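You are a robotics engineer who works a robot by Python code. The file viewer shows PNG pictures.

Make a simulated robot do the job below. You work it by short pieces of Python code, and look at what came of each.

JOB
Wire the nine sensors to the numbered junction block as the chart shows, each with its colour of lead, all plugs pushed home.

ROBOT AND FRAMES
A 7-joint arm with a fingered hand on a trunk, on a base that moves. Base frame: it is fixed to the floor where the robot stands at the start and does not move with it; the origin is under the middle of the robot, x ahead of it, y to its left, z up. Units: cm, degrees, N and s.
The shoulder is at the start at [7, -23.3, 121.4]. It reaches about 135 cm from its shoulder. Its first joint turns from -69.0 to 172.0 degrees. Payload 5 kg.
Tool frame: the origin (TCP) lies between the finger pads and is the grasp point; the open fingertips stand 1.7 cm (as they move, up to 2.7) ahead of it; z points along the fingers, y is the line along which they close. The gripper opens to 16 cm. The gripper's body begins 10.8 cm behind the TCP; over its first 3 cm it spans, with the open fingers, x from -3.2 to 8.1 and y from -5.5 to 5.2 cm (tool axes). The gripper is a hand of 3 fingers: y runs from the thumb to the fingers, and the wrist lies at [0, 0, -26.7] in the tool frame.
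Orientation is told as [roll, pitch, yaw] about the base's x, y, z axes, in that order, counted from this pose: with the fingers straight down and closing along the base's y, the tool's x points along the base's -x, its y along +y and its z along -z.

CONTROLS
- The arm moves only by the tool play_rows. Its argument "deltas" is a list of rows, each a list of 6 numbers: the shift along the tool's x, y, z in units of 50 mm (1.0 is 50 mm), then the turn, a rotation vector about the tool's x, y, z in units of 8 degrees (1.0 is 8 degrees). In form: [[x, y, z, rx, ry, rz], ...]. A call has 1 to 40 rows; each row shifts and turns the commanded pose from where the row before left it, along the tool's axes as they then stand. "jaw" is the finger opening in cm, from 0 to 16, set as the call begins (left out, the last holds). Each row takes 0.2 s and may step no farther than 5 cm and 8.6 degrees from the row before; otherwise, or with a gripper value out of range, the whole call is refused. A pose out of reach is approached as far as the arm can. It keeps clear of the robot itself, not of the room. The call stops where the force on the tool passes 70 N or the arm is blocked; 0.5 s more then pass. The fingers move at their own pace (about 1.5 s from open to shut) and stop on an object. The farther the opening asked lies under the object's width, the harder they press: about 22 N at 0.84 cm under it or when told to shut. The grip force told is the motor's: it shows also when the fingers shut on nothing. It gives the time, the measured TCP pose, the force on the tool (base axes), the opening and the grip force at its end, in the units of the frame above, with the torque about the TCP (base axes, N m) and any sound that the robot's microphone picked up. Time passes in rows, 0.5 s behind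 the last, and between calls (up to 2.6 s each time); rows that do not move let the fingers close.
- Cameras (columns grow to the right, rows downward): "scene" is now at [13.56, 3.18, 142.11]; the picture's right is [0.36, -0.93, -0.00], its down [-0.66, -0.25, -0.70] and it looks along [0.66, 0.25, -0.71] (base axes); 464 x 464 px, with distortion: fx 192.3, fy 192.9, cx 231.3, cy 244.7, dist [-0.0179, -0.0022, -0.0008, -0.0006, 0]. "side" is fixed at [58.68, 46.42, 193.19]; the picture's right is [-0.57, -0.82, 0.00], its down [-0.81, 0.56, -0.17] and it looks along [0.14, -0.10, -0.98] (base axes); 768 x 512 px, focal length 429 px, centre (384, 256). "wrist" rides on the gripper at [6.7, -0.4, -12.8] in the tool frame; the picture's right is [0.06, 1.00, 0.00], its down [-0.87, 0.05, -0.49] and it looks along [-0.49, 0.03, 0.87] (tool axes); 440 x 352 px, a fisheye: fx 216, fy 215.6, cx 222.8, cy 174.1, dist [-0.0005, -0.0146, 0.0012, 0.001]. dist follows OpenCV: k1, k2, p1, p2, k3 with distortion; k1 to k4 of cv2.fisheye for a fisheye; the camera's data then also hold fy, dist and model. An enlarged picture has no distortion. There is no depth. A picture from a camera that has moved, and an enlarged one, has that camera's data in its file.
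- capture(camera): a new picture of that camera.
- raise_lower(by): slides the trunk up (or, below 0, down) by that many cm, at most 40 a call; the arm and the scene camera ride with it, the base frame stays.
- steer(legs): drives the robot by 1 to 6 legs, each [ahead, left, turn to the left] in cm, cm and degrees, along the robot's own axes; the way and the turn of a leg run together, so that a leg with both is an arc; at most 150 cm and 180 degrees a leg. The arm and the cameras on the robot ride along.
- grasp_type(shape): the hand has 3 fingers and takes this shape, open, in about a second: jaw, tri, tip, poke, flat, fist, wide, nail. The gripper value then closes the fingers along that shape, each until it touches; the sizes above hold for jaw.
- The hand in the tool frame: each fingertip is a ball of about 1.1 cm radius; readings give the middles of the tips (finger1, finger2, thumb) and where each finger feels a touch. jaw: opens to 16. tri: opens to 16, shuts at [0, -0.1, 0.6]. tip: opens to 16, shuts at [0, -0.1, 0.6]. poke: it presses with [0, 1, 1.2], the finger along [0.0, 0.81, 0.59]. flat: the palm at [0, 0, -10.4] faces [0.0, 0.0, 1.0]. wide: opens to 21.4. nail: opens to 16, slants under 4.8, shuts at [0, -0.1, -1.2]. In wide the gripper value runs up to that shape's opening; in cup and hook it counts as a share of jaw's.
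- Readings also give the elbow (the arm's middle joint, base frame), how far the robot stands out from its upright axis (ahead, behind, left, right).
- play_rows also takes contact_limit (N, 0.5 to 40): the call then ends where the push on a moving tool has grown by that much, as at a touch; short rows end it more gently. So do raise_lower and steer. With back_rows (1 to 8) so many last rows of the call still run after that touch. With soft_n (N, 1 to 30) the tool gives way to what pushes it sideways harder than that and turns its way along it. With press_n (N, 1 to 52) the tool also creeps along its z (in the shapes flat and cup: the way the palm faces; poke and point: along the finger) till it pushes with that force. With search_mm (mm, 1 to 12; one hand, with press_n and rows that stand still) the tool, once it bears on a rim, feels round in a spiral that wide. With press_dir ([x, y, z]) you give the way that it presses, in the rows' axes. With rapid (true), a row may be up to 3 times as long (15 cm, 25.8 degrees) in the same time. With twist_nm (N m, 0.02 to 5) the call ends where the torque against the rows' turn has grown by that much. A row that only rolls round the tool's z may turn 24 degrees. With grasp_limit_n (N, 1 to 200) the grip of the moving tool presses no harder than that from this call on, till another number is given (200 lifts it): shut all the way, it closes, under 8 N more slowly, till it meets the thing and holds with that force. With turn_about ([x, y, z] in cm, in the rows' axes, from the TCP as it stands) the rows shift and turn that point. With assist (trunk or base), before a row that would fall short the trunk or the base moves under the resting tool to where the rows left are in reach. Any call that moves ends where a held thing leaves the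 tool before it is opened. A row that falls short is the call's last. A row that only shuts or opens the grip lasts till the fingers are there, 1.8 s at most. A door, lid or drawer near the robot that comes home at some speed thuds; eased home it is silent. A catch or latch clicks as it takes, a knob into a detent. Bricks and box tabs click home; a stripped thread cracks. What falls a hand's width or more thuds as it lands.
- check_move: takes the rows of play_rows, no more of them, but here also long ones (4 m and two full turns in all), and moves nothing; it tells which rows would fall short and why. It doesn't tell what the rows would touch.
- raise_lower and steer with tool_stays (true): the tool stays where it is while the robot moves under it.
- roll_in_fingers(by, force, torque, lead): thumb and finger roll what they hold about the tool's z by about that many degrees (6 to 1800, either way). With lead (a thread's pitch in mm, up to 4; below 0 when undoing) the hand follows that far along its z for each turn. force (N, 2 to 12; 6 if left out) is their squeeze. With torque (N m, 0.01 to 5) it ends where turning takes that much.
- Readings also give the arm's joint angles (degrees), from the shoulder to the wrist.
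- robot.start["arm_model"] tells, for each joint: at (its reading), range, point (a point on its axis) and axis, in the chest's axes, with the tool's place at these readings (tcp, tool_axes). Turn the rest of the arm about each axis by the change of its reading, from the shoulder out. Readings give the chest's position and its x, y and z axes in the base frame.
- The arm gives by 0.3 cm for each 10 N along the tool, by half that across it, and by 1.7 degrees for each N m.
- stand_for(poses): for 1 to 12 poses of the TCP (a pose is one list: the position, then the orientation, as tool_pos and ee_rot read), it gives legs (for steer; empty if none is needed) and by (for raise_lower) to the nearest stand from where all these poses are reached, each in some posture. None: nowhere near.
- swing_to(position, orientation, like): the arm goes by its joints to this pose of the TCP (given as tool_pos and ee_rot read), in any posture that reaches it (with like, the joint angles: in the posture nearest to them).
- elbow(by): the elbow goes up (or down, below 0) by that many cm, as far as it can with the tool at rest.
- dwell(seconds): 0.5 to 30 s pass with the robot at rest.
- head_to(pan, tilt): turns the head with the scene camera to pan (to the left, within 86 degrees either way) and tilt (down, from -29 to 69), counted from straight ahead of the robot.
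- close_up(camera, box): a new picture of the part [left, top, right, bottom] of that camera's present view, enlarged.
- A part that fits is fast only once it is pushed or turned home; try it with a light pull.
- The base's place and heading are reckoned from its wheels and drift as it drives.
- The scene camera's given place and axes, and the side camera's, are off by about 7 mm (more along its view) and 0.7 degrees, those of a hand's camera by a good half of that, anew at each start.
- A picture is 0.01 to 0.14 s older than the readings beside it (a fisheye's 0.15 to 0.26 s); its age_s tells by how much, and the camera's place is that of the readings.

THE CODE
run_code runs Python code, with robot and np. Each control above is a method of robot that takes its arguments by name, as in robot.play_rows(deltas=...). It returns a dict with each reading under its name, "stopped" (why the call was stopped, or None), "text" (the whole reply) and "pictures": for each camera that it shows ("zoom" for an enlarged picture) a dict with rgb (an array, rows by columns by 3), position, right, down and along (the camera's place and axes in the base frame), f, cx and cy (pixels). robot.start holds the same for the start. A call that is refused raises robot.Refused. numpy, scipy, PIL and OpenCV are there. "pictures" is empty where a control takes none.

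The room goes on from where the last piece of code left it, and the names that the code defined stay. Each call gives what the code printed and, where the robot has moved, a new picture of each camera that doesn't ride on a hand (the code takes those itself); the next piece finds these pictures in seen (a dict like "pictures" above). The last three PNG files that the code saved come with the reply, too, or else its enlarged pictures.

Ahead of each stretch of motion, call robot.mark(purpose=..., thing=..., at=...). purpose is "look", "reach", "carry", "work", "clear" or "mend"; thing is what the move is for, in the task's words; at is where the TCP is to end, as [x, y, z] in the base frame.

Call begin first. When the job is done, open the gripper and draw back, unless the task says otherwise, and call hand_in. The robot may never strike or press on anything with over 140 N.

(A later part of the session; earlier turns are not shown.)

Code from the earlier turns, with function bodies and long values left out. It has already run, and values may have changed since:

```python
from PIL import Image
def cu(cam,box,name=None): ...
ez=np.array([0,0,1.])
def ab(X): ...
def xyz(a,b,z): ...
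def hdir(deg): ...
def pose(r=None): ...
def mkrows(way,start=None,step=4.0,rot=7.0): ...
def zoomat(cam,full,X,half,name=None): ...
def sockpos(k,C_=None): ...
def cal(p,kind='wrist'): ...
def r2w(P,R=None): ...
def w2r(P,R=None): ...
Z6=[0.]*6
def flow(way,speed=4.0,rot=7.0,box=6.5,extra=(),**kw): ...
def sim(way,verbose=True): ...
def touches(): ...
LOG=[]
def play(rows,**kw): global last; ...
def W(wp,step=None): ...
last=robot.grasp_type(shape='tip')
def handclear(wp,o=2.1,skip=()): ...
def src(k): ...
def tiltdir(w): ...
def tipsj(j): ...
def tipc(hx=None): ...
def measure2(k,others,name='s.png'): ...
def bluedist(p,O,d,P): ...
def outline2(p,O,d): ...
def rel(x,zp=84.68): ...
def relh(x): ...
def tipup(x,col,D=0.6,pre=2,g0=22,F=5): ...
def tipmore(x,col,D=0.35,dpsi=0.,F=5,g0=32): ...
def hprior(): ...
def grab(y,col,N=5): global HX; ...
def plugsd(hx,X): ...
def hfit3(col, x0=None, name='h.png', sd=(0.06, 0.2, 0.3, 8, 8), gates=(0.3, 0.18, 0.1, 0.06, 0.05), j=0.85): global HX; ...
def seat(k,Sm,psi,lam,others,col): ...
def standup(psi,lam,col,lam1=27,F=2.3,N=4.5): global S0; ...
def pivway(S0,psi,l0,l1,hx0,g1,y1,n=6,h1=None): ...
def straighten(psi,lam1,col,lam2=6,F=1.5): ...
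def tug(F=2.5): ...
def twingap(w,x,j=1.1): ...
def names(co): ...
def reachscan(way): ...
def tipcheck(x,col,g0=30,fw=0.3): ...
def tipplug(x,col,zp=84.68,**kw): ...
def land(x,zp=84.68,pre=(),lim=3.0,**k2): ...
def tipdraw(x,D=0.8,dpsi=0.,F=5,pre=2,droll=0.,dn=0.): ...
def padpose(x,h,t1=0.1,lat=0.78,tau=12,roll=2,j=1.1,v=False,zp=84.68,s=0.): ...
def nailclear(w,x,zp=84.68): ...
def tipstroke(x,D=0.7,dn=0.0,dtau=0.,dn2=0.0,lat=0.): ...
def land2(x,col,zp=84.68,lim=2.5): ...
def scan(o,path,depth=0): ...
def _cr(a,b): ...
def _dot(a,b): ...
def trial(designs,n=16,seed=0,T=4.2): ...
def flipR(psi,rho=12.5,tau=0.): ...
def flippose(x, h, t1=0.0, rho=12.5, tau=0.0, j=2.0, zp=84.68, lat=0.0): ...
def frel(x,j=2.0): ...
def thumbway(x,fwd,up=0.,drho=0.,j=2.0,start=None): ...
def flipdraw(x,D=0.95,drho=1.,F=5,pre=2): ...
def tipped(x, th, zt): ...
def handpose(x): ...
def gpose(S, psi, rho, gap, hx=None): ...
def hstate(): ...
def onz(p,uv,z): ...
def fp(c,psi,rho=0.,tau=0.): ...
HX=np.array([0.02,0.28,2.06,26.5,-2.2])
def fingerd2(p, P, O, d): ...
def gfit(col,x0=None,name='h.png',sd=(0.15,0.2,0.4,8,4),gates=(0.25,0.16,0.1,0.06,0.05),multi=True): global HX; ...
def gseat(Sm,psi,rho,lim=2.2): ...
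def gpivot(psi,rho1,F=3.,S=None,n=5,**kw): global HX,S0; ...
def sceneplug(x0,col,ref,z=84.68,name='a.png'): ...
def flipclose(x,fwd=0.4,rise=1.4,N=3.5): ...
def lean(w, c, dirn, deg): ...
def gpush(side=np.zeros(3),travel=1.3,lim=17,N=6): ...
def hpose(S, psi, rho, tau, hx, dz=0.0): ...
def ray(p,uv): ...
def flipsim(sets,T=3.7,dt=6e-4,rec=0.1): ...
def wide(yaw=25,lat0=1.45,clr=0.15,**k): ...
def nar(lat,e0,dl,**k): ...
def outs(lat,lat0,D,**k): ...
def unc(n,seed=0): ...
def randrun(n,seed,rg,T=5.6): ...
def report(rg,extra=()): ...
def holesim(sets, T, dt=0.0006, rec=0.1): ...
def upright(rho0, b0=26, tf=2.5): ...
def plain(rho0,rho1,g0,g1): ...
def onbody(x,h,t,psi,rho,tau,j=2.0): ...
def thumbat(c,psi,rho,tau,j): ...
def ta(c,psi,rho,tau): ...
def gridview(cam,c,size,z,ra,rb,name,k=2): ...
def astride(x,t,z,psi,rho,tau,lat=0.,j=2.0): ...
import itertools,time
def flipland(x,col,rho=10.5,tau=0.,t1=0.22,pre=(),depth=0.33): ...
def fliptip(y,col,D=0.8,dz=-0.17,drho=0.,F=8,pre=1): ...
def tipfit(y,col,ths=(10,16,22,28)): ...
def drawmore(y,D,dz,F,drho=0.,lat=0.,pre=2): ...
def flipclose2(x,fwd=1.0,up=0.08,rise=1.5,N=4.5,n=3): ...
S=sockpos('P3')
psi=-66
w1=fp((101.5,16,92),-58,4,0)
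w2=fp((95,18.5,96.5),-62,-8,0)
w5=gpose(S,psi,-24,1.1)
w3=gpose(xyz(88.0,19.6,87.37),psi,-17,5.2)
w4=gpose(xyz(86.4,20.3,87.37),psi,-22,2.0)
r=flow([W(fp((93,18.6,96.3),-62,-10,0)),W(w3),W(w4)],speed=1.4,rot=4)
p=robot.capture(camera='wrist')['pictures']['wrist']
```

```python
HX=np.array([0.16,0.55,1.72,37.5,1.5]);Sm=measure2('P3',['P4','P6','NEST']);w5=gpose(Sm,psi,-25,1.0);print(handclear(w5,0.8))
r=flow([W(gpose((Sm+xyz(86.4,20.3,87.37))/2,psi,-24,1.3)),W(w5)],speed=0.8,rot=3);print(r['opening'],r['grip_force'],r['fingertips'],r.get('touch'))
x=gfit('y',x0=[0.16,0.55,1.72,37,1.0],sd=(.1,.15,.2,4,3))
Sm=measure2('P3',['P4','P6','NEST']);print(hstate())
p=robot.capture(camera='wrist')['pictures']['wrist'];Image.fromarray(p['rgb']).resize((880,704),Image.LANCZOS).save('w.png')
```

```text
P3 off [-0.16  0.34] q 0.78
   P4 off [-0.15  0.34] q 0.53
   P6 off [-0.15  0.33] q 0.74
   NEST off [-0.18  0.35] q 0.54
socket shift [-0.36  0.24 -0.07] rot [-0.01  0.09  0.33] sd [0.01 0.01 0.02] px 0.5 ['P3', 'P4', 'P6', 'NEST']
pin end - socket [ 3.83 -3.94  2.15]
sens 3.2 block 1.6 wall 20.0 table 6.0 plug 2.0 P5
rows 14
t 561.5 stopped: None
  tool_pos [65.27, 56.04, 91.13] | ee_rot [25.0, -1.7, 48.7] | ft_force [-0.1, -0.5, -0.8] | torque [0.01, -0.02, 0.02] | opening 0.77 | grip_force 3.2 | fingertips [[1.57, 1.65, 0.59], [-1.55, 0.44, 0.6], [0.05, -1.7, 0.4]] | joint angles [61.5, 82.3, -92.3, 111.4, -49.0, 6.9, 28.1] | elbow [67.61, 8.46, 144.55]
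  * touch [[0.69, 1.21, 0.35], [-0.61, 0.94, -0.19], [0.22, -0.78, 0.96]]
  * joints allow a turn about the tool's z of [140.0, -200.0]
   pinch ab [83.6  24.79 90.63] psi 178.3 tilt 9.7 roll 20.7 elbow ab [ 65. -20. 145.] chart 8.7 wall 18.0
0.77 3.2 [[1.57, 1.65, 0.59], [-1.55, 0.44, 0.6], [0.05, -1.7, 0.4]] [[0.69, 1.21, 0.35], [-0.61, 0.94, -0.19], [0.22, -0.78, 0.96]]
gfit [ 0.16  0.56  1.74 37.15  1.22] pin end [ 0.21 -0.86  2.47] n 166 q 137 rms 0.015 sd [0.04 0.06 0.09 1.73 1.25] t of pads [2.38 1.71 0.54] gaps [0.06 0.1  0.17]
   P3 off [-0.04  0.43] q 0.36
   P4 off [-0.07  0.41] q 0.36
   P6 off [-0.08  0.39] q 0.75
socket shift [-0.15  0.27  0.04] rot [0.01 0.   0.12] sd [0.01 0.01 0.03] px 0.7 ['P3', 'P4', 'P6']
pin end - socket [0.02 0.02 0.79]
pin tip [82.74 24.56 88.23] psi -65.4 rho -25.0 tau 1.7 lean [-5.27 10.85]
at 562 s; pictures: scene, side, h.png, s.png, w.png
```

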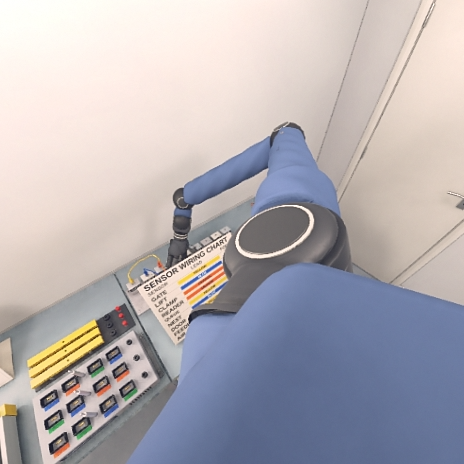

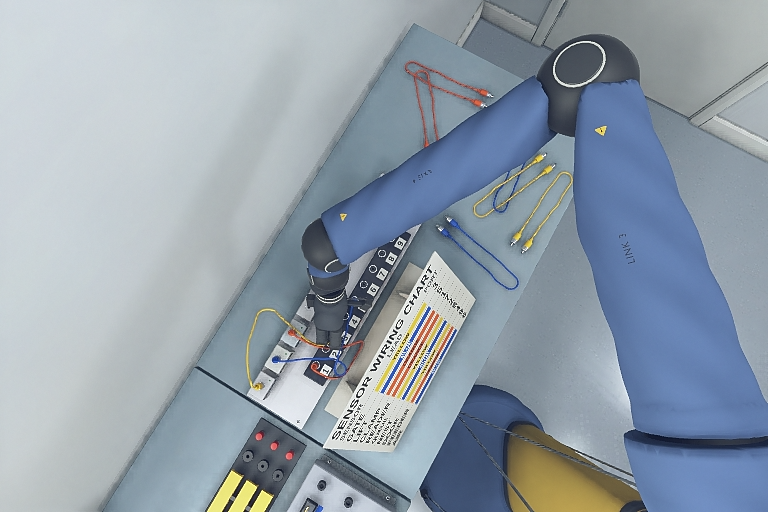

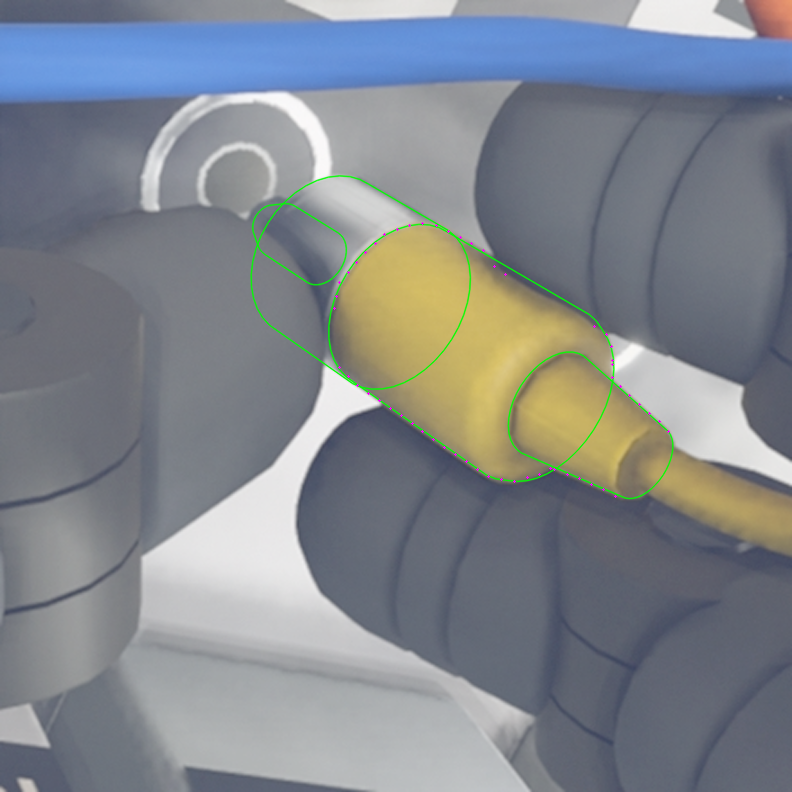

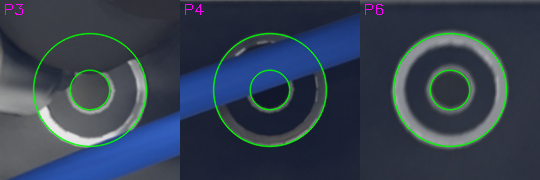

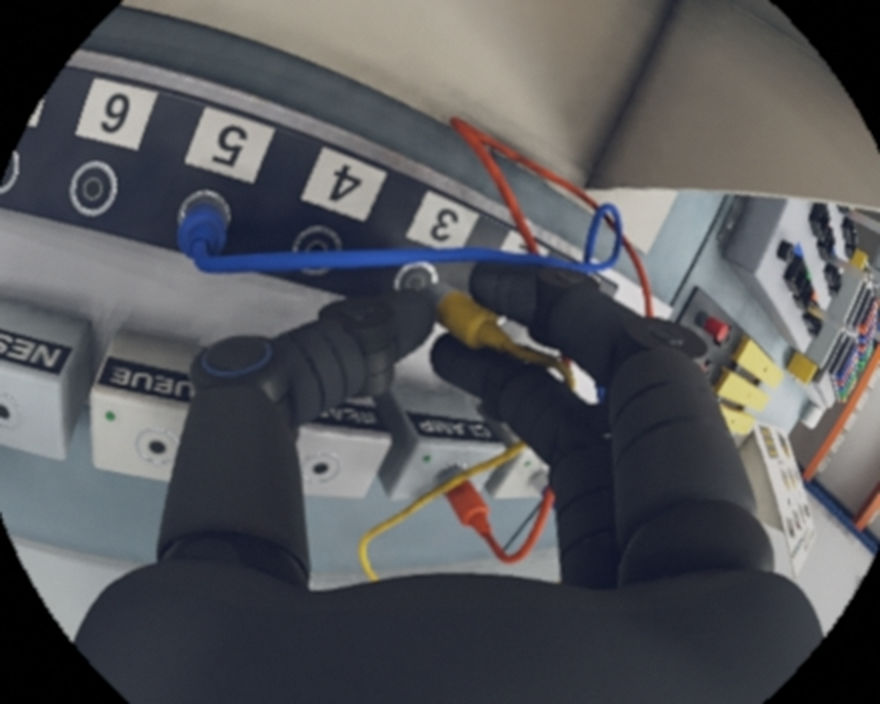

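```python
for i in list(range(111,124))+list(range(128,140)):
    l=LOG[i];print(i,l['time'],ab(r2w(np.array(l['tool_pos']))).round(2),'F',l['ft_force'],'op',l['opening'],'g',l['grip_force'],[t[1] for t in l['fingertips']],l.get('touch'),l.get('heard'))
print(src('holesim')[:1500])
```

```text
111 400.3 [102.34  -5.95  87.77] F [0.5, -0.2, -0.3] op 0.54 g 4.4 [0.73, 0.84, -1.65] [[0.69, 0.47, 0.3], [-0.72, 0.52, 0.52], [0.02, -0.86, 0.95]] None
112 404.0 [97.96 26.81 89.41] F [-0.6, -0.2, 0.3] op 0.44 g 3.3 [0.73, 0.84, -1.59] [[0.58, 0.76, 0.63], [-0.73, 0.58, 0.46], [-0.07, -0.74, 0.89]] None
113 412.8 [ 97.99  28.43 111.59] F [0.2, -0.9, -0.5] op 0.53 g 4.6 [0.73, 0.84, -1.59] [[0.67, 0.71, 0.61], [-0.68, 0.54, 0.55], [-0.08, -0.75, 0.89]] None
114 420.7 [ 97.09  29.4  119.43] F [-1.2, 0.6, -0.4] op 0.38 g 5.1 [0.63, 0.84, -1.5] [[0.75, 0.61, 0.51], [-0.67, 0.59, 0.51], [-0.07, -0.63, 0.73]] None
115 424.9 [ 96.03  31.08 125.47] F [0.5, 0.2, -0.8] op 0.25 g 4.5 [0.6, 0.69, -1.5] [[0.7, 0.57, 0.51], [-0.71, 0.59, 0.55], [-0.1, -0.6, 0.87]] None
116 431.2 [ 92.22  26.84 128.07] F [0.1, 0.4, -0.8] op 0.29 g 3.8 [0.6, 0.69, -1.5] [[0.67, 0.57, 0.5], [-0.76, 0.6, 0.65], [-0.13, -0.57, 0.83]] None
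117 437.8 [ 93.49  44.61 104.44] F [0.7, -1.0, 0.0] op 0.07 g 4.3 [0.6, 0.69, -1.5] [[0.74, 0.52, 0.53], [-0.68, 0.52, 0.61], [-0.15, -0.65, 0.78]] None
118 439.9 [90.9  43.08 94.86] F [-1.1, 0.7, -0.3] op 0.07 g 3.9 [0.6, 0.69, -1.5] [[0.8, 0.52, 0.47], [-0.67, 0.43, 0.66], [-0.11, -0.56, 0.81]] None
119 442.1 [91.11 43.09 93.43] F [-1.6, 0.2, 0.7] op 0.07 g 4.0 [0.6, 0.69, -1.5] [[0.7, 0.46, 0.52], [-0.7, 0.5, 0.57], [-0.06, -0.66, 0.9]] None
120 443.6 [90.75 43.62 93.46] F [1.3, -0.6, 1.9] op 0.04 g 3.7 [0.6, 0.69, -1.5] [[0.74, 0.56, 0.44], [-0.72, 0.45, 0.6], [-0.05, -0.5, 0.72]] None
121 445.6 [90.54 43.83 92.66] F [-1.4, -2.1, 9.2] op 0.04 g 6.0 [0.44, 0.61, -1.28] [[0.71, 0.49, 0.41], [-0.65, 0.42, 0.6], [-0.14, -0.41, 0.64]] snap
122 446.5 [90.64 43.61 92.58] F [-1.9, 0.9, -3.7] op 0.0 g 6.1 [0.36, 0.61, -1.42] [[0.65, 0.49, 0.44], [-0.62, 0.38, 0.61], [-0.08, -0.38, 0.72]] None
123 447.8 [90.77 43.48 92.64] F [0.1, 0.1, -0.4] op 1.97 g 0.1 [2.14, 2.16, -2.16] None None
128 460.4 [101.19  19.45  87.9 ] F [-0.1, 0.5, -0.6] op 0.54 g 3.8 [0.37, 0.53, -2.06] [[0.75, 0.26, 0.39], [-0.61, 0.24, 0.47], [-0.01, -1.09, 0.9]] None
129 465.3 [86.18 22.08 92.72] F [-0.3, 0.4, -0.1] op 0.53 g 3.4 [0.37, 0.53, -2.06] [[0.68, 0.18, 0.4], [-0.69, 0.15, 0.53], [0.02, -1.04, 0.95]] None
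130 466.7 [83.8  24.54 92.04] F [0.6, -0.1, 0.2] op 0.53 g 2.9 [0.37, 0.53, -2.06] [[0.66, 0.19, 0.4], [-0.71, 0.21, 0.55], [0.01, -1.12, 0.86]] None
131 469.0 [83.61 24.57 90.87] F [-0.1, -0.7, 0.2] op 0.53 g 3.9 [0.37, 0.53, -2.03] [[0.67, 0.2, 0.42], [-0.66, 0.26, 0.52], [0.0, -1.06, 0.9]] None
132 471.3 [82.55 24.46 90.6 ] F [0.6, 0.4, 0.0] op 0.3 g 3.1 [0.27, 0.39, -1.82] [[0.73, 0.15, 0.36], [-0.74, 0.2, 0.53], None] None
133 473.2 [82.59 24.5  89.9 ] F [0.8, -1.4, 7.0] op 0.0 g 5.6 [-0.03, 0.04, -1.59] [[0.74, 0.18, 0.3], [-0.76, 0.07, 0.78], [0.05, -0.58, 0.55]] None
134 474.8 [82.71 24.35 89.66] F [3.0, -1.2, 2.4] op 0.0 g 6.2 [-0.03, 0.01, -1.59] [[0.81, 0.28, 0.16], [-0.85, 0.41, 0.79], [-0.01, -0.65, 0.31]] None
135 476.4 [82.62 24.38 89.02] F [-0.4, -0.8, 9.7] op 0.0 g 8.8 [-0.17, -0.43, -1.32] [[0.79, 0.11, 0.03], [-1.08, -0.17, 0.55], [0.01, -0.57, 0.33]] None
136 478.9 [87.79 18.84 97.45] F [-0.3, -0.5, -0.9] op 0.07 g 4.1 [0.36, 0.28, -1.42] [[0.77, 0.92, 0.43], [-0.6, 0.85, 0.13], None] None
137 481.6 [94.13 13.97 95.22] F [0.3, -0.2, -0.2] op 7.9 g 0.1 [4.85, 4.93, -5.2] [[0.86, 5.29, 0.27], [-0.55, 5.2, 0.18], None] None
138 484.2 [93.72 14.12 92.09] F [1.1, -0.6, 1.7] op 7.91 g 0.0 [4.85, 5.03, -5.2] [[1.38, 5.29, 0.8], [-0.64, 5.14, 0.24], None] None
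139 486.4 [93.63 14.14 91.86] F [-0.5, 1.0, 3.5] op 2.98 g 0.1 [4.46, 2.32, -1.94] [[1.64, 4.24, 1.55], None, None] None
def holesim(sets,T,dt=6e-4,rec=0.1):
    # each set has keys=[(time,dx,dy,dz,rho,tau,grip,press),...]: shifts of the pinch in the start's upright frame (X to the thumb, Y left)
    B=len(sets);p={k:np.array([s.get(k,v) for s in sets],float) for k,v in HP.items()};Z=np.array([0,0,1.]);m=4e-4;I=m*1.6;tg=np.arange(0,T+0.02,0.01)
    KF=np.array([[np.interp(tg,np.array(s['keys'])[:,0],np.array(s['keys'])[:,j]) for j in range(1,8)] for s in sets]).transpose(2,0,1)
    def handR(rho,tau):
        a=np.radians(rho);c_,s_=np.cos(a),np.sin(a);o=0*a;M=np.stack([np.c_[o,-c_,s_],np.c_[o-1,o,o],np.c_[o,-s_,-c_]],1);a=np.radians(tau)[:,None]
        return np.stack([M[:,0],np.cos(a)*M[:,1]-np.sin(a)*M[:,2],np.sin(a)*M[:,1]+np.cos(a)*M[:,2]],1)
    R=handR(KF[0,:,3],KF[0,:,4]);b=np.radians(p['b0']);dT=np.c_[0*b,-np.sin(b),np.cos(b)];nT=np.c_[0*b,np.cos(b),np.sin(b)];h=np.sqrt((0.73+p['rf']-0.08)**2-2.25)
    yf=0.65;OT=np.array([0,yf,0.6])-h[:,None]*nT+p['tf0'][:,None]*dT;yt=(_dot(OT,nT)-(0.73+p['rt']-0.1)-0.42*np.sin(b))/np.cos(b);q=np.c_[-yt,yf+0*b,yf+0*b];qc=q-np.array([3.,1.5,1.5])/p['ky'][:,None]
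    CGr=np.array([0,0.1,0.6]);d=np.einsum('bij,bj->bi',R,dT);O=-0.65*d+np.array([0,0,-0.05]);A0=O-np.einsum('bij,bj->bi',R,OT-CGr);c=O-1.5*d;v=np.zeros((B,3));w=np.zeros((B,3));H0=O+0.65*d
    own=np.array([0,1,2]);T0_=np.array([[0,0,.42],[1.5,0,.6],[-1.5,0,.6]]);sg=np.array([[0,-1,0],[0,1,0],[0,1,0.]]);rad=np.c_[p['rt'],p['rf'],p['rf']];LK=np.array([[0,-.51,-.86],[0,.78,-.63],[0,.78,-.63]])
at 562 s; pictures: none, as the robot has not moved
```

```python
h_=src('holesim').replace('def holesim','def holesim2')
h_=h_.replace("    CGr=np.array([0,0.1,0.6]);","    OT,dT=[np.array(z_) for z_ in zip(*[handpose(s['hx']) for s in sets])];dT=-dT;q=np.array([s['q'] for s in sets],float);qc=q-np.array([3.,1.5,0.8])/p['ky'][:,None]\n    CGr=np.array([0,0.1,0.6]);")
h_=h_.replace("qc[:,1:]=np.where(touch[:,1:],qc[:,1:],np.maximum(qc[:,1:],np.maximum(1.15-q[:,:1],1.0-0.06*K[:,5:6]-(q[:,:1]-1.5).clip(0,1))));","").replace("np.where(touch,sq[:,None],1.2)","sq[:,None]");exec(h_)
def strat(hx,q,rho0,rho1,g1,tau1=0.,g0=3.5,press=2.5,**kw):
    O,d=handpose(hx);tip=O-0.65*d-np.array([0,0.1,0.6]);R0_=flipR(0,rho0,0);Bm=np.stack([hdir(0),hdir(90),ez],1);v0=Bm.T@R0_@tip;L_=np.linalg.norm(tip)+0.25
    R1_=Bm.T@flipR(0,rho1,tau1);c1=np.array([0,0,L_])-R1_@np.array([hx[0],hx[1]-0.25,0]);dv=c1+v0
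    return dict(hx=hx,q=q,keys=[(0,0,0,0,rho0,0,g0,0),(0.3,0,0,0,rho0,0,g0,press),(1.5,*dv,rho1,tau1,g0,press),(1.7,*dv,rho1,tau1,g1,0),(1.9,*dv,rho1,tau1,g1,0),(3.1,*(dv-[0,0,1.2]),rho1,tau1,g1,0)],**kw)
hx=np.array([0.14,0.53,1.74,37.,1.0]);q=[1.66,1.6,0.44];envs=[dict(kc=3),dict(kc=6),dict(kc=3,kp=45.),dict(kc=3,mu=0.65)]
cases=list(itertools.product((-6,-13,-20),(-20,0,20),(5,7,10)))
o=holesim2([strat(hx,q,-25,r1,g,t1,**e) for r1,t1,g in cases for e in envs],3.1);O_=o.reshape(len(o),len(cases),len(envs),-1)
for i,c in enumerate(cases): print(c,'F@.5',O_[24,i,:,1].round(1),'F@.8',O_[27,i,:,1].round(1),'max',O_[19:,i,:,1].max(0).round(1),'| pre t',O_[19,i,0,3:6].round(1),'fn',O_[19,i,0,6:9].round(0),'x %.2f b %.0f a %.0f lean %.0f'%tuple(O_[19,i,0,10:14]))
```

```text
(-6, -20, 5) F@.5 [7.7 7.8 8.5 8.8] F@.8 [8.7 9.3 9.2 9.7] max [10.4 11.1 10.8 11.2] | pre t [1.4 2.  1.1] fn [5. 5. 5.] x 0.06 b 11 a -15 lean 7
(-6, -20, 7) F@.5 [8.  7.7 9.3 9.3] F@.8 [10.1 10.3 11.2 10.8] max [12.2 10.3 13.3 12.9] | pre t [1.4 2.  1. ] fn [6. 7. 5.] x 0.08 b 11 a -15 lean 7
(-6, -20, 10) F@.5 [0.  1.6 9.5 9. ] F@.8 [ 1.9  0.  12.8 11.4] max [ 5.1  3.5 15.2 14.1] | pre t [1.3 2.3 1.1] fn [10. 10.  7.] x -0.01 b 15 a -12 lean 12
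(-6, 0, 5) F@.5 [7.8 8.1 8.1 8.6] F@.8 [ 9.3  9.6  9.6 10.4] max [10.7 10.8 11.1 12.1] | pre t [1.3 1.6 2. ] fn [5. 5. 2.] x 0.12 b 12 a -0 lean 6
(-6, 0, 7) F@.5 [8.4 8.4 9.1 8.9] F@.8 [10.6 10.3 11.7 11.8] max [12.2 12.6 13.9 14.1] | pre t [1.3 1.6 2. ] fn [7. 7. 2.] x 0.14 b 13 a -0 lean 7
(-6, 0, 10) F@.5 [0.  1.8 9.2 8.6] F@.8 [ 1.2  2.  13.  12. ] max [ 4.3  2.8 16.5 15.8] | pre t [1.2 1.6 2.2] fn [ 9. 10.  5.] x 0.06 b 19 a 1 lean 13
(-6, 20, 5) F@.5 [7.5 8.2 7.8 8.5] F@.8 [8.  8.8 7.9 9.2] max [8.3 9.3 7.9 9.7] | pre t [1.2 1.1 2.5] fn [5. 6. 3.] x 0.28 b 10 a 13 lean 8
(-6, 20, 7) F@.5 [8.8 8.8 8.7 8.9] F@.8 [10.4 10.8 10.4 11.9] max [11.1 11.9 11.  13. ] | pre t [1.2 1.2 2.4] fn [6. 8. 2.] x 0.29 b 11 a 12 lean 9
(-6, 20, 10) F@.5 [8.6 8.6 8.9 8.7] F@.8 [12.1 12.3 13.  13.2] max [14.  14.4 14.6 16.1] | pre t [1.1 1.2 2.5] fn [11. 13.  1.] x 0.32 b 14 a 12 lean 11
(-13, -20, 5) F@.5 [7.5 7.6 9.4 8.5] F@.8 [8.6 9.3 9.2 9.6] max [10.6 11.5 10.2 11.3] | pre t [1.2 2.1 1. ] fn [4. 5. 6.] x 0.07 b 16 a -15 lean 6
(-13, -20, 7) F@.5 [7.8 7.1 9.1 8.8] F@.8 [10.  10.  10.9 10.9] max [12.6 10.  13.1 13.3] | pre t [1.2 2.  1. ] fn [6. 6. 6.] x 0.05 b 16 a -14 lean 6
(-13, -20, 10) F@.5 [0.  1.4 8.9 8.2] F@.8 [ 1.2  0.  13.  11. ] max [ 3.8  3.7 15.7 13.4] | pre t [1.1 2.3 1. ] fn [10. 10.  7.] x 0.01 b 19 a -12 lean 10
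(-13, 0, 5) F@.5 [7.9 8.2 8.2 8.7] F@.8 [ 9.5  9.9  9.5 10.7] max [11.  11.3 10.9 12.4] | pre t [1.2 1.7 2.2] fn [5. 5. 2.] x 0.12 b 18 a 0 lean 5
(-13, 0, 7) F@.5 [8.3 8.3 9.1 8.6] F@.8 [11.  11.1 11.8 12. ] max [12.4 12.7 14.1 14.7] | pre t [1.2 1.7 2.1] fn [6. 7. 2.] x 0.13 b 18 a 0 lean 5
(-13, 0, 10) F@.5 [0.  1.9 8.9 8. ] F@.8 [ 1.2  2.  13.  11.4] max [ 3.6  2.8 16.8 13.8] | pre t [1.1 1.6 2.2] fn [10. 11.  3.] x 0.10 b 22 a 1 lean 9
(-13, 20, 5) F@.5 [7.6 8.4 7.8 8.5] F@.8 [8.2 9.2 7.9 9.4] max [ 8.6  9.9  8.  10.1] | pre t [1.1 1.3 2.5] fn [4. 6. 3.] x 0.29 b 15 a 13 lean 8
(-13, 20, 7) F@.5 [8.6 8.7 8.6 8.7] F@.8 [10.9 11.5 10.5 12.5] max [11.7 12.7 11.2 13.8] | pre t [1.1 1.3 2.5] fn [6. 7. 2.] x 0.31 b 16 a 12 lean 8
(-13, 20, 10) F@.5 [8.4 8.4 8.7 8.5] F@.8 [12.6 12.7 13.1 12.8] max [14.8 15.6 15.3 17.3] | pre t [1.  1.3 2.5] fn [10. 12.  1.] x 0.34 b 19 a 12 lean 10
(-20, -20, 5) F@.5 [7.8 6.7 9.3 8.7] F@.8 [ 7.9  8.6 10.1  9. ] max [10.2 11.6 10.5 10.8] | pre t [1.  2.2 1. ] fn [4. 5. 6.] x 0.09 b 22 a -14 lean 6
(-20, -20, 7) F@.5 [7.9 7.1 9.1 8.2] F@.8 [ 9.4  9.7 10.7 10.6] max [12.5 10.5 12.1 13.1] | pre t [1.  2.1 0.9] fn [6. 5. 6.] x 0.08 b 21 a -15 lean 5
(-20, -20, 10) F@.5 [1.9 1.7 8.2 7.4] F@.8 [ 1.7  0.  12.4 10.5] max [ 4.2  3.  15.3 13.2] | pre t [0.9 2.3 0.9] fn [10.  9.  7.] x 0.01 b 23 a -12 lean 9
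(-20, 0, 5) F@.5 [8.1 8.3 8.5 8.5] F@.8 [ 9.7 10.2  9.8 10.8] max [11.2 11.9 10.9 12.7] | pre t [1.  1.9 2.3] fn [4. 5. 3.] x 0.12 b 24 a 0 lean 4
(-20, 0, 7) F@.5 [8.1 8.  8.6 8.2] F@.8 [11.2 11.3 11.8 12.1] max [13.1 11.9 14.1 15.3] | pre t [1.  1.8 2.3] fn [6. 6. 2.] x 0.12 b 24 a 0 lean 4
(-20, 0, 10) F@.5 [0.  2.1 8.5 7.4] F@.8 [ 1.2  2.1 12.7 11.1] max [ 3.7  2.8 17.  12.2] | pre t [1.  1.7 2.3] fn [10. 10.  3.] x 0.11 b 26 a 1 lean 6
(-20, 20, 5) F@.5 [7.8 8.6 7.9 8.5] F@.8 [8.4 9.8 8.1 9.8] max [ 8.9 10.7  8.1 10.6] | pre t [1.  1.4 2.6] fn [4. 5. 3.] x 0.31 b 21 a 13 lean 8
(-20, 20, 7) F@.5 [8.4 8.6 8.5 8.6] F@.8 [11.6 12.3 10.6 12.8] max [12.4 13.8 11.4 14.8] | pre t [0.9 1.4 2.6] fn [6. 7. 3.] x 0.32 b 22 a 12 lean 8
(-20, 20, 10) F@.5 [8.1 8.2 8.5 8.2] F@.8 [12.3 12.3 12.8 12.4] max [15.9 16.8 16.2 17.9] | pre t [0.9 1.4 2.6] fn [10. 11.  2.] x 0.34 b 24 a 12 lean 9
at 562 s; pictures: none, as the robot has not moved
```

```python
robot.mark(purpose='work',thing='yellow lead plug into port 3',at=list(w2r(*gpose(Sm,psi,-8,-0.9))[0]))
e=gseat(Sm,psi,-24,lim=2.5);print(last['fingertips'],last.get('touch'));touches()
x=gfit('y',x0=[0.16,0.55,1.72,37,1.0],sd=(.1,.15,.2,4,3));print(hstate(),ab(Sm))
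```

```text
t 564.1 stopped: stopped in row 10: the force on the tool changed by as much as was asked; the commanded pose now lies on the row's line, as far along as the tool got
  tool_pos [65.2, 56.06, 90.07] | ee_rot [24.4, -0.9, 49.2] | ft_force [-0.5, -1.0, 0.6] | torque [-0.05, 0.0, -0.03] | opening 0.76 | grip_force 3.3 | fingertips [[1.57, 1.65, 0.59], [-1.55, 0.44, 0.6], [-0.02, -1.59, 0.39]] | joint angles [61.1, 81.2, -92.3, 110.5, -49.7, 6.4, 27.9] | elbow [67.88, 9.7, 144.06]
  * touch [[0.85, 1.21, 0.29], [-0.62, 1.12, -0.15], [0.19, -0.83, 1.01]]
  * joints allow a turn about the tool's z of [140.0, -200.0]
  * stopped in row 10 the force on the tool changed by as much as was asked; the commanded pose now lies on the row's line, as far along as the tool got
   pinch ab [83.53 24.84 89.56] psi 178.6 tilt 10.2 roll 19.8 elbow ab [ 66. -19. 144.] chart 9.1 wall 17.5
pin tip - socket [-0.06  0.03 -0.27] force [-0.88 -0.69  0.6 ]
[[1.57, 1.65, 0.59], [-1.55, 0.44, 0.6], [-0.02, -1.59, 0.39]] [[0.85, 1.21, 0.29], [-0.62, 1.12, -0.15], [0.19, -0.83, 1.01]]
   touch [array([81.63, 25.18, 90.29]), array([83.08, 25.54, 90.68]), array([82.9 , 24.04, 88.8 ])] tips [array([80.76, 25.36, 90.19]), array([84.06, 25.65, 89.73]), array([83.48, 23.26, 89.06])]
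gfit [ 0.17  0.6   1.67 38.21  1.64] pin end [ 0.24 -0.8   2.38] n 155 q 134 rms 0.014 sd [0.03 0.06 0.09 1.86 1.31] t of pads [2.29 1.62 0.49] gaps [0.03 0.12 0.11]
pin tip [82.63 24.57 87.26] psi -65.3 rho -24.4 tau 0.9 lean [-4.93 12.77] [82.72 24.54 87.44]
at 564 s; pictures: scene, side, h.png
```

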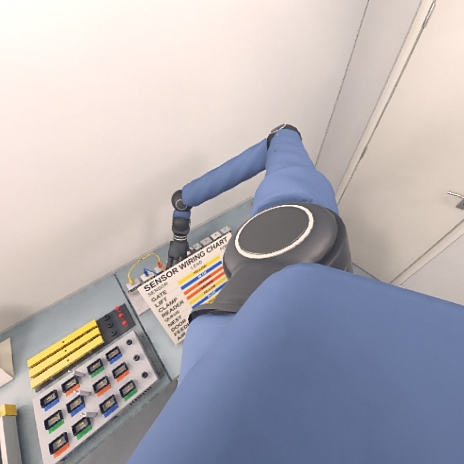

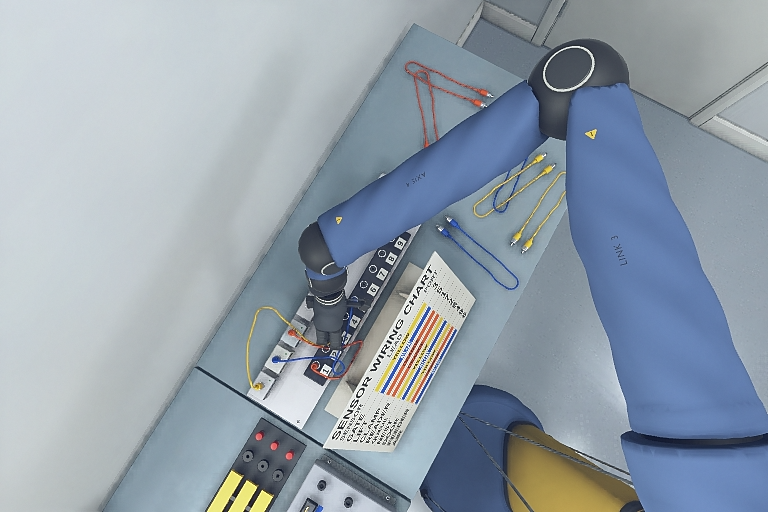

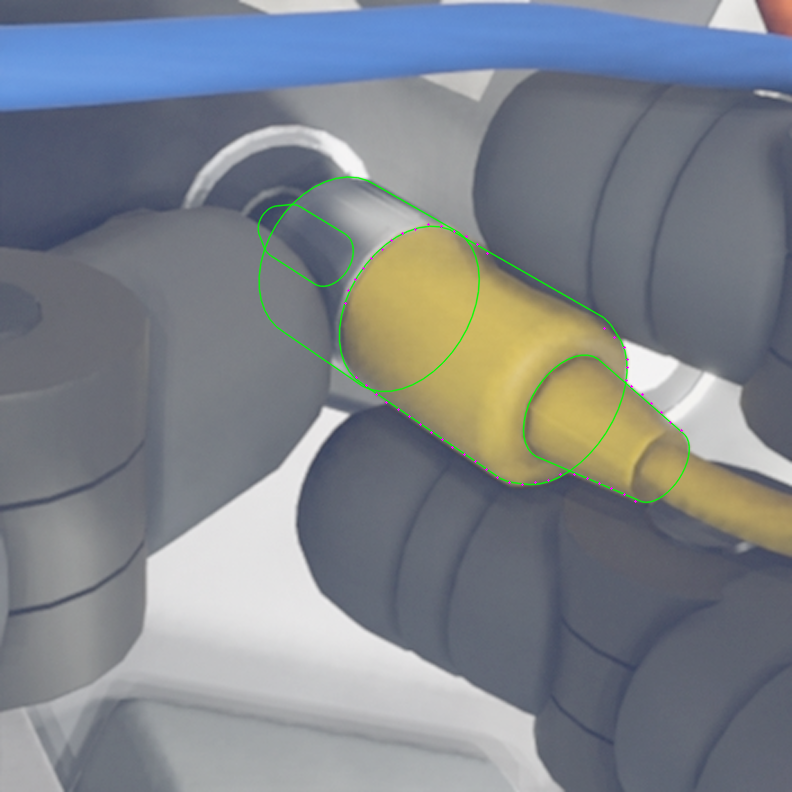

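```python
def gpivot2(psi,rho1,F=1.5,S=None,n=6,dt=0.15,dy=0.,tau1=0.,**kw):
    P,R=r2w(*pose());S0=P+R@tipc()-0.3*ez;S1=S0 if S is None else np.r_[S[:2],S0[2]];rho0=np.degrees(np.arcsin(-R[2,1]));way=[]
    for s in np.linspace(0,1,n+1)[1:]:
        hx=HX.copy();hx[3]+=(-rho1-HX[3])*s;hx[2]+=dt*s;hx[1]+=dy*s;hx[4]+=(tau1-HX[4])*s;way.append(gpose(S0+(S1-S0)*min(1,2*s),psi,rho0+(rho1-rho0)*s,0,hx))
    r=play([Z6]+mkrows([W(w,0.4) for w in way],step=0.4,rot=4),press_n=F,press_dir=tiltdir(way[n//2]),**kw);print('pivot',r['stopped'],ab(np.array(r['ft_force'])),r['opening'],r['grip_force'],r.get('heard'),r['fingertips'],r.get('touch'));return hx
hx=gpivot2(psi,-15,F=1.8,S=Sm+0.05*hdir(psi),dt=0.12,dy=0.1,jaw=0,grasp_limit_n=2.8)
x=gfit('y',x0=hx,sd=(.12,.2,.3,6,4));print(hstate(),ab(Sm))
```

```text
pivot stopped in row 5: the held thing left the tool; the commanded pose is now the measured one [-0.33  0.48 -0.6 ] 0.75 3.1 None [[1.57, 1.65, 0.59], [-1.55, 0.44, 0.6], [-0.02, -1.59, 0.39]] [[0.8, 1.25, 0.36], [-0.65, 1.47, -0.13], None]
gfit [ 0.12  0.82  1.79 29.21  0.46] pin end [ 0.14 -0.35  2.69] n 151 q 129 rms 0.013 sd [0.04 0.05 0.1  1.44 1.17] t of pads [2.2  1.62 0.8 ] gaps [0.01 0.09 0.45]
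pin tip [82.74 24.75 87.12] psi -65.7 rho -20.9 tau 1.2 lean [-4.01  7.28] [82.72 24.54 87.44]
at 566 s; pictures: scene, side, h.png
```

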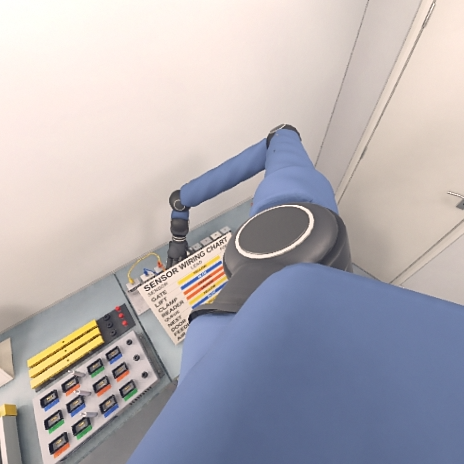

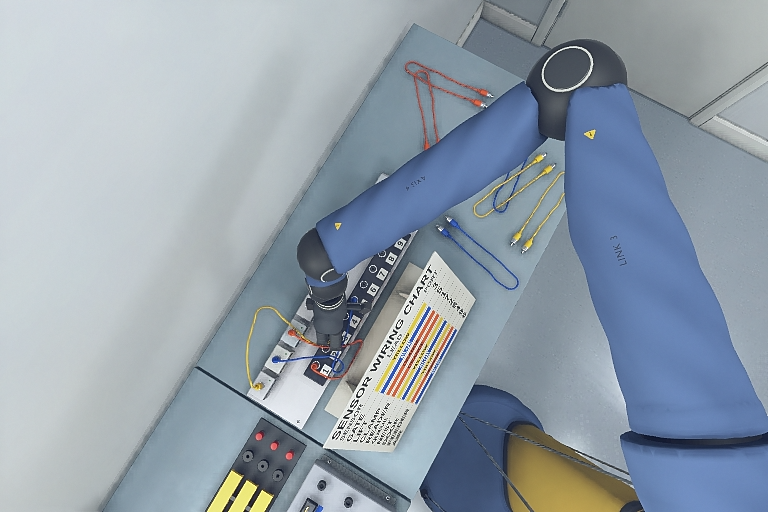

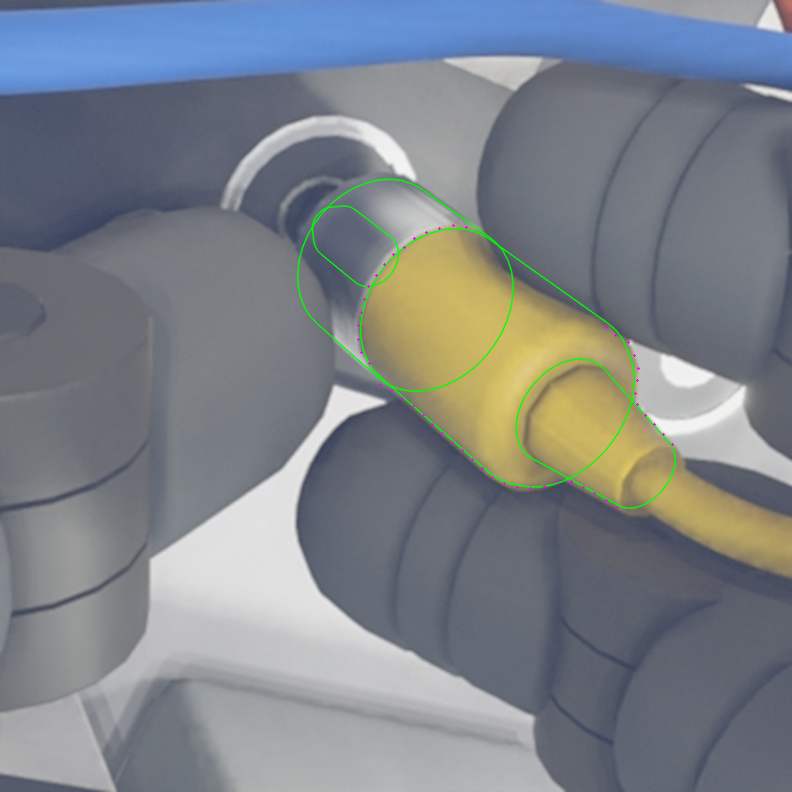

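```python
r=play([Z6]*3,jaw=0,grasp_limit_n=4.0);print(r['stopped'],ab(np.array(r['mean force'])),r['opening'],r['grip_force'],r['fingertips'],r.get('touch'))
x=gfit('y',sd=(.12,.2,.2,6,4));print(hstate(),ab(Sm))
```

```text
None [-0.81  0.6   1.4 ] 0.51 2.5 [[1.5, 1.61, 0.6], [-1.55, 0.19, 0.48], [0.02, -1.49, 0.42]] [[0.76, 1.24, 0.45], [-0.59, 1.18, -0.34], None]
gfit [ 0.12  0.79  1.77 28.35  0.75] pin end [ 0.15 -0.34  2.69] n 133 q 115 rms 0.012 sd [0.05 0.06 0.11 1.62 1.31] t of pads [2.15 1.62 0.85] gaps [-0.05  0.16  0.34]
pin tip [82.83 24.86 87.09] psi -65.7 rho -20.9 tau 1.2 lean [-3.4   6.62] [82.72 24.54 87.44]
at 568 s; pictures: scene, side, h.png
```

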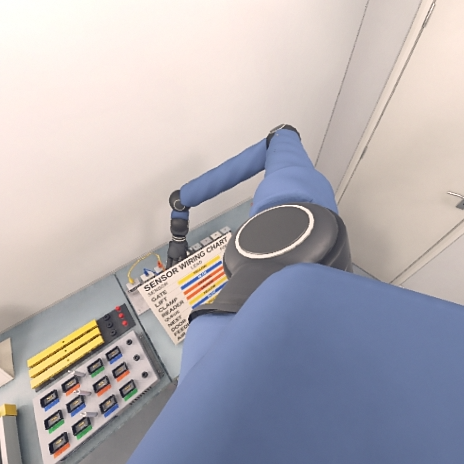

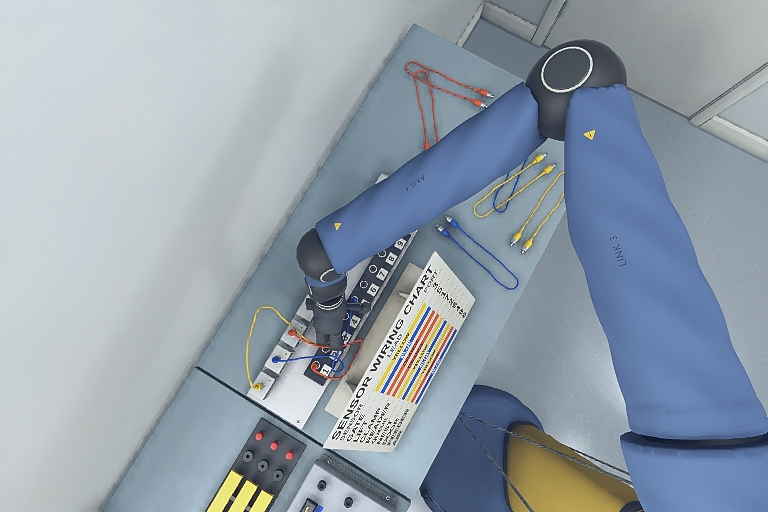

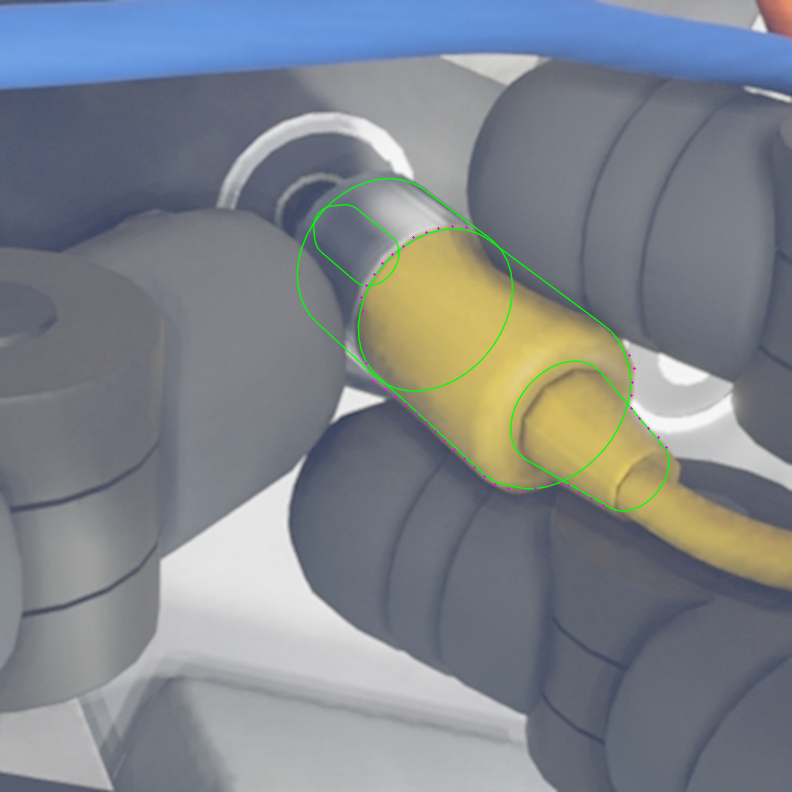

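```python
Sm2=measure2('P3',['P4','P6','NEST']);print(ab(Sm2),hstate())
w=cal(robot.capture(camera='wrist')['pictures']['wrist']);pz=cal(zoomat('wrist',w,Sm2+0.3*ez,40));im=(255*(pz['rgb']/255.)**0.55).astype(np.uint8);im=np.array(Image.fromarray(im).resize((880,880),Image.LANCZOS));Image.fromarray(im).save('z.png')
sd_=cal(robot.capture(camera='side')['pictures']['side'],'side');Image.fromarray(zoomat('side',sd_,Sm2+2*ez,50)['rgb']).save('z2.png')
```

```text
P3 off [-0.05  0.23] q 0.30
   P4 off [-0.06  0.24] q 0.35
   P6 off [-0.07  0.27] q 0.75
socket shift [-0.11  0.31 -0.08] rot [-0.   -0.    0.19] sd [0.01 0.01 0.03] px 0.4 ['P3', 'P4', 'P6']
pin end - socket [ 0.06  0.28 -0.22]
[82.77 24.58 87.32] pin tip [82.83 24.86 87.09] psi -65.7 rho -20.9 tau 1.2 lean [-3.4   6.62]
at 568 s; pictures: s.png, z.png, z2.png
```

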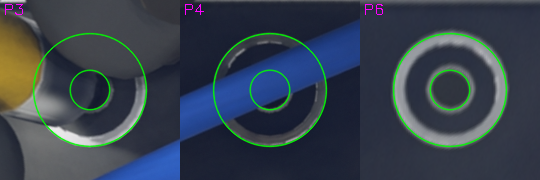

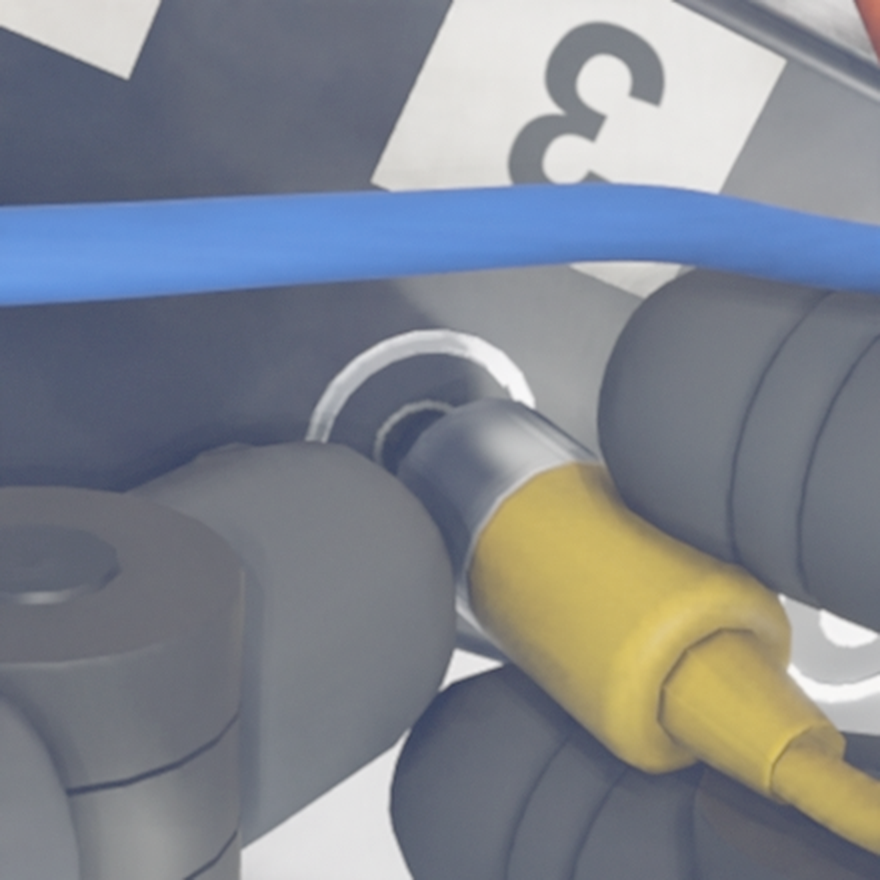

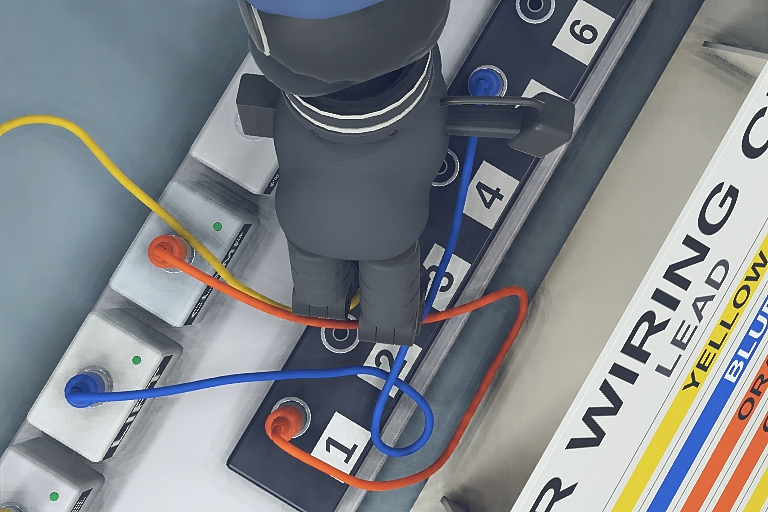

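```python
Sm=Sm2;hx=gpivot2(psi,-12,F=2.0,S=Sm-0.05*hdir(psi),dt=0.1,dy=-0.15,n=5,jaw=0,grasp_limit_n=5.5,tau1=3)
x=gfit('y',x0=hx,sd=(.12,.2,.3,6,4));print(hstate(),ab(Sm));touches()
```

```text
pivot stopped in row 6: the held thing left the tool; the commanded pose is now the measured one [-1.2   1.22  1.6 ] 0.19 4.0 None [[1.47, 1.4, 0.6], [-1.52, 0.1, 0.42], [0.03, -1.39, 0.42]] [[0.72, 1.26, 0.49], [-0.7, 0.72, -0.04], None]
gfit [ 0.05  0.92  1.74 22.21 -1.27] pin end [-0.    0.04  2.76] n 123 q 100 rms 0.018 sd [0.05 0.06 0.13 1.39 1.29] t of pads [1.95 1.56 1.03] gaps [-0.12  0.16  0.44]
pin tip [82.72 24.65 87.14] psi -65.6 rho -15.9 tau 2.0 lean [-5.52  4.45] [82.77 24.58 87.32]
   touch [array([81.76, 24.84, 89.93]), array([83.31, 24.8 , 90.34]), None] tips [array([81.01, 24.68, 89.84]), array([84.27, 24.71, 89.76]), array([83.45, 22.77, 89.29])]
at 570 s; pictures: scene, side, h.png
```

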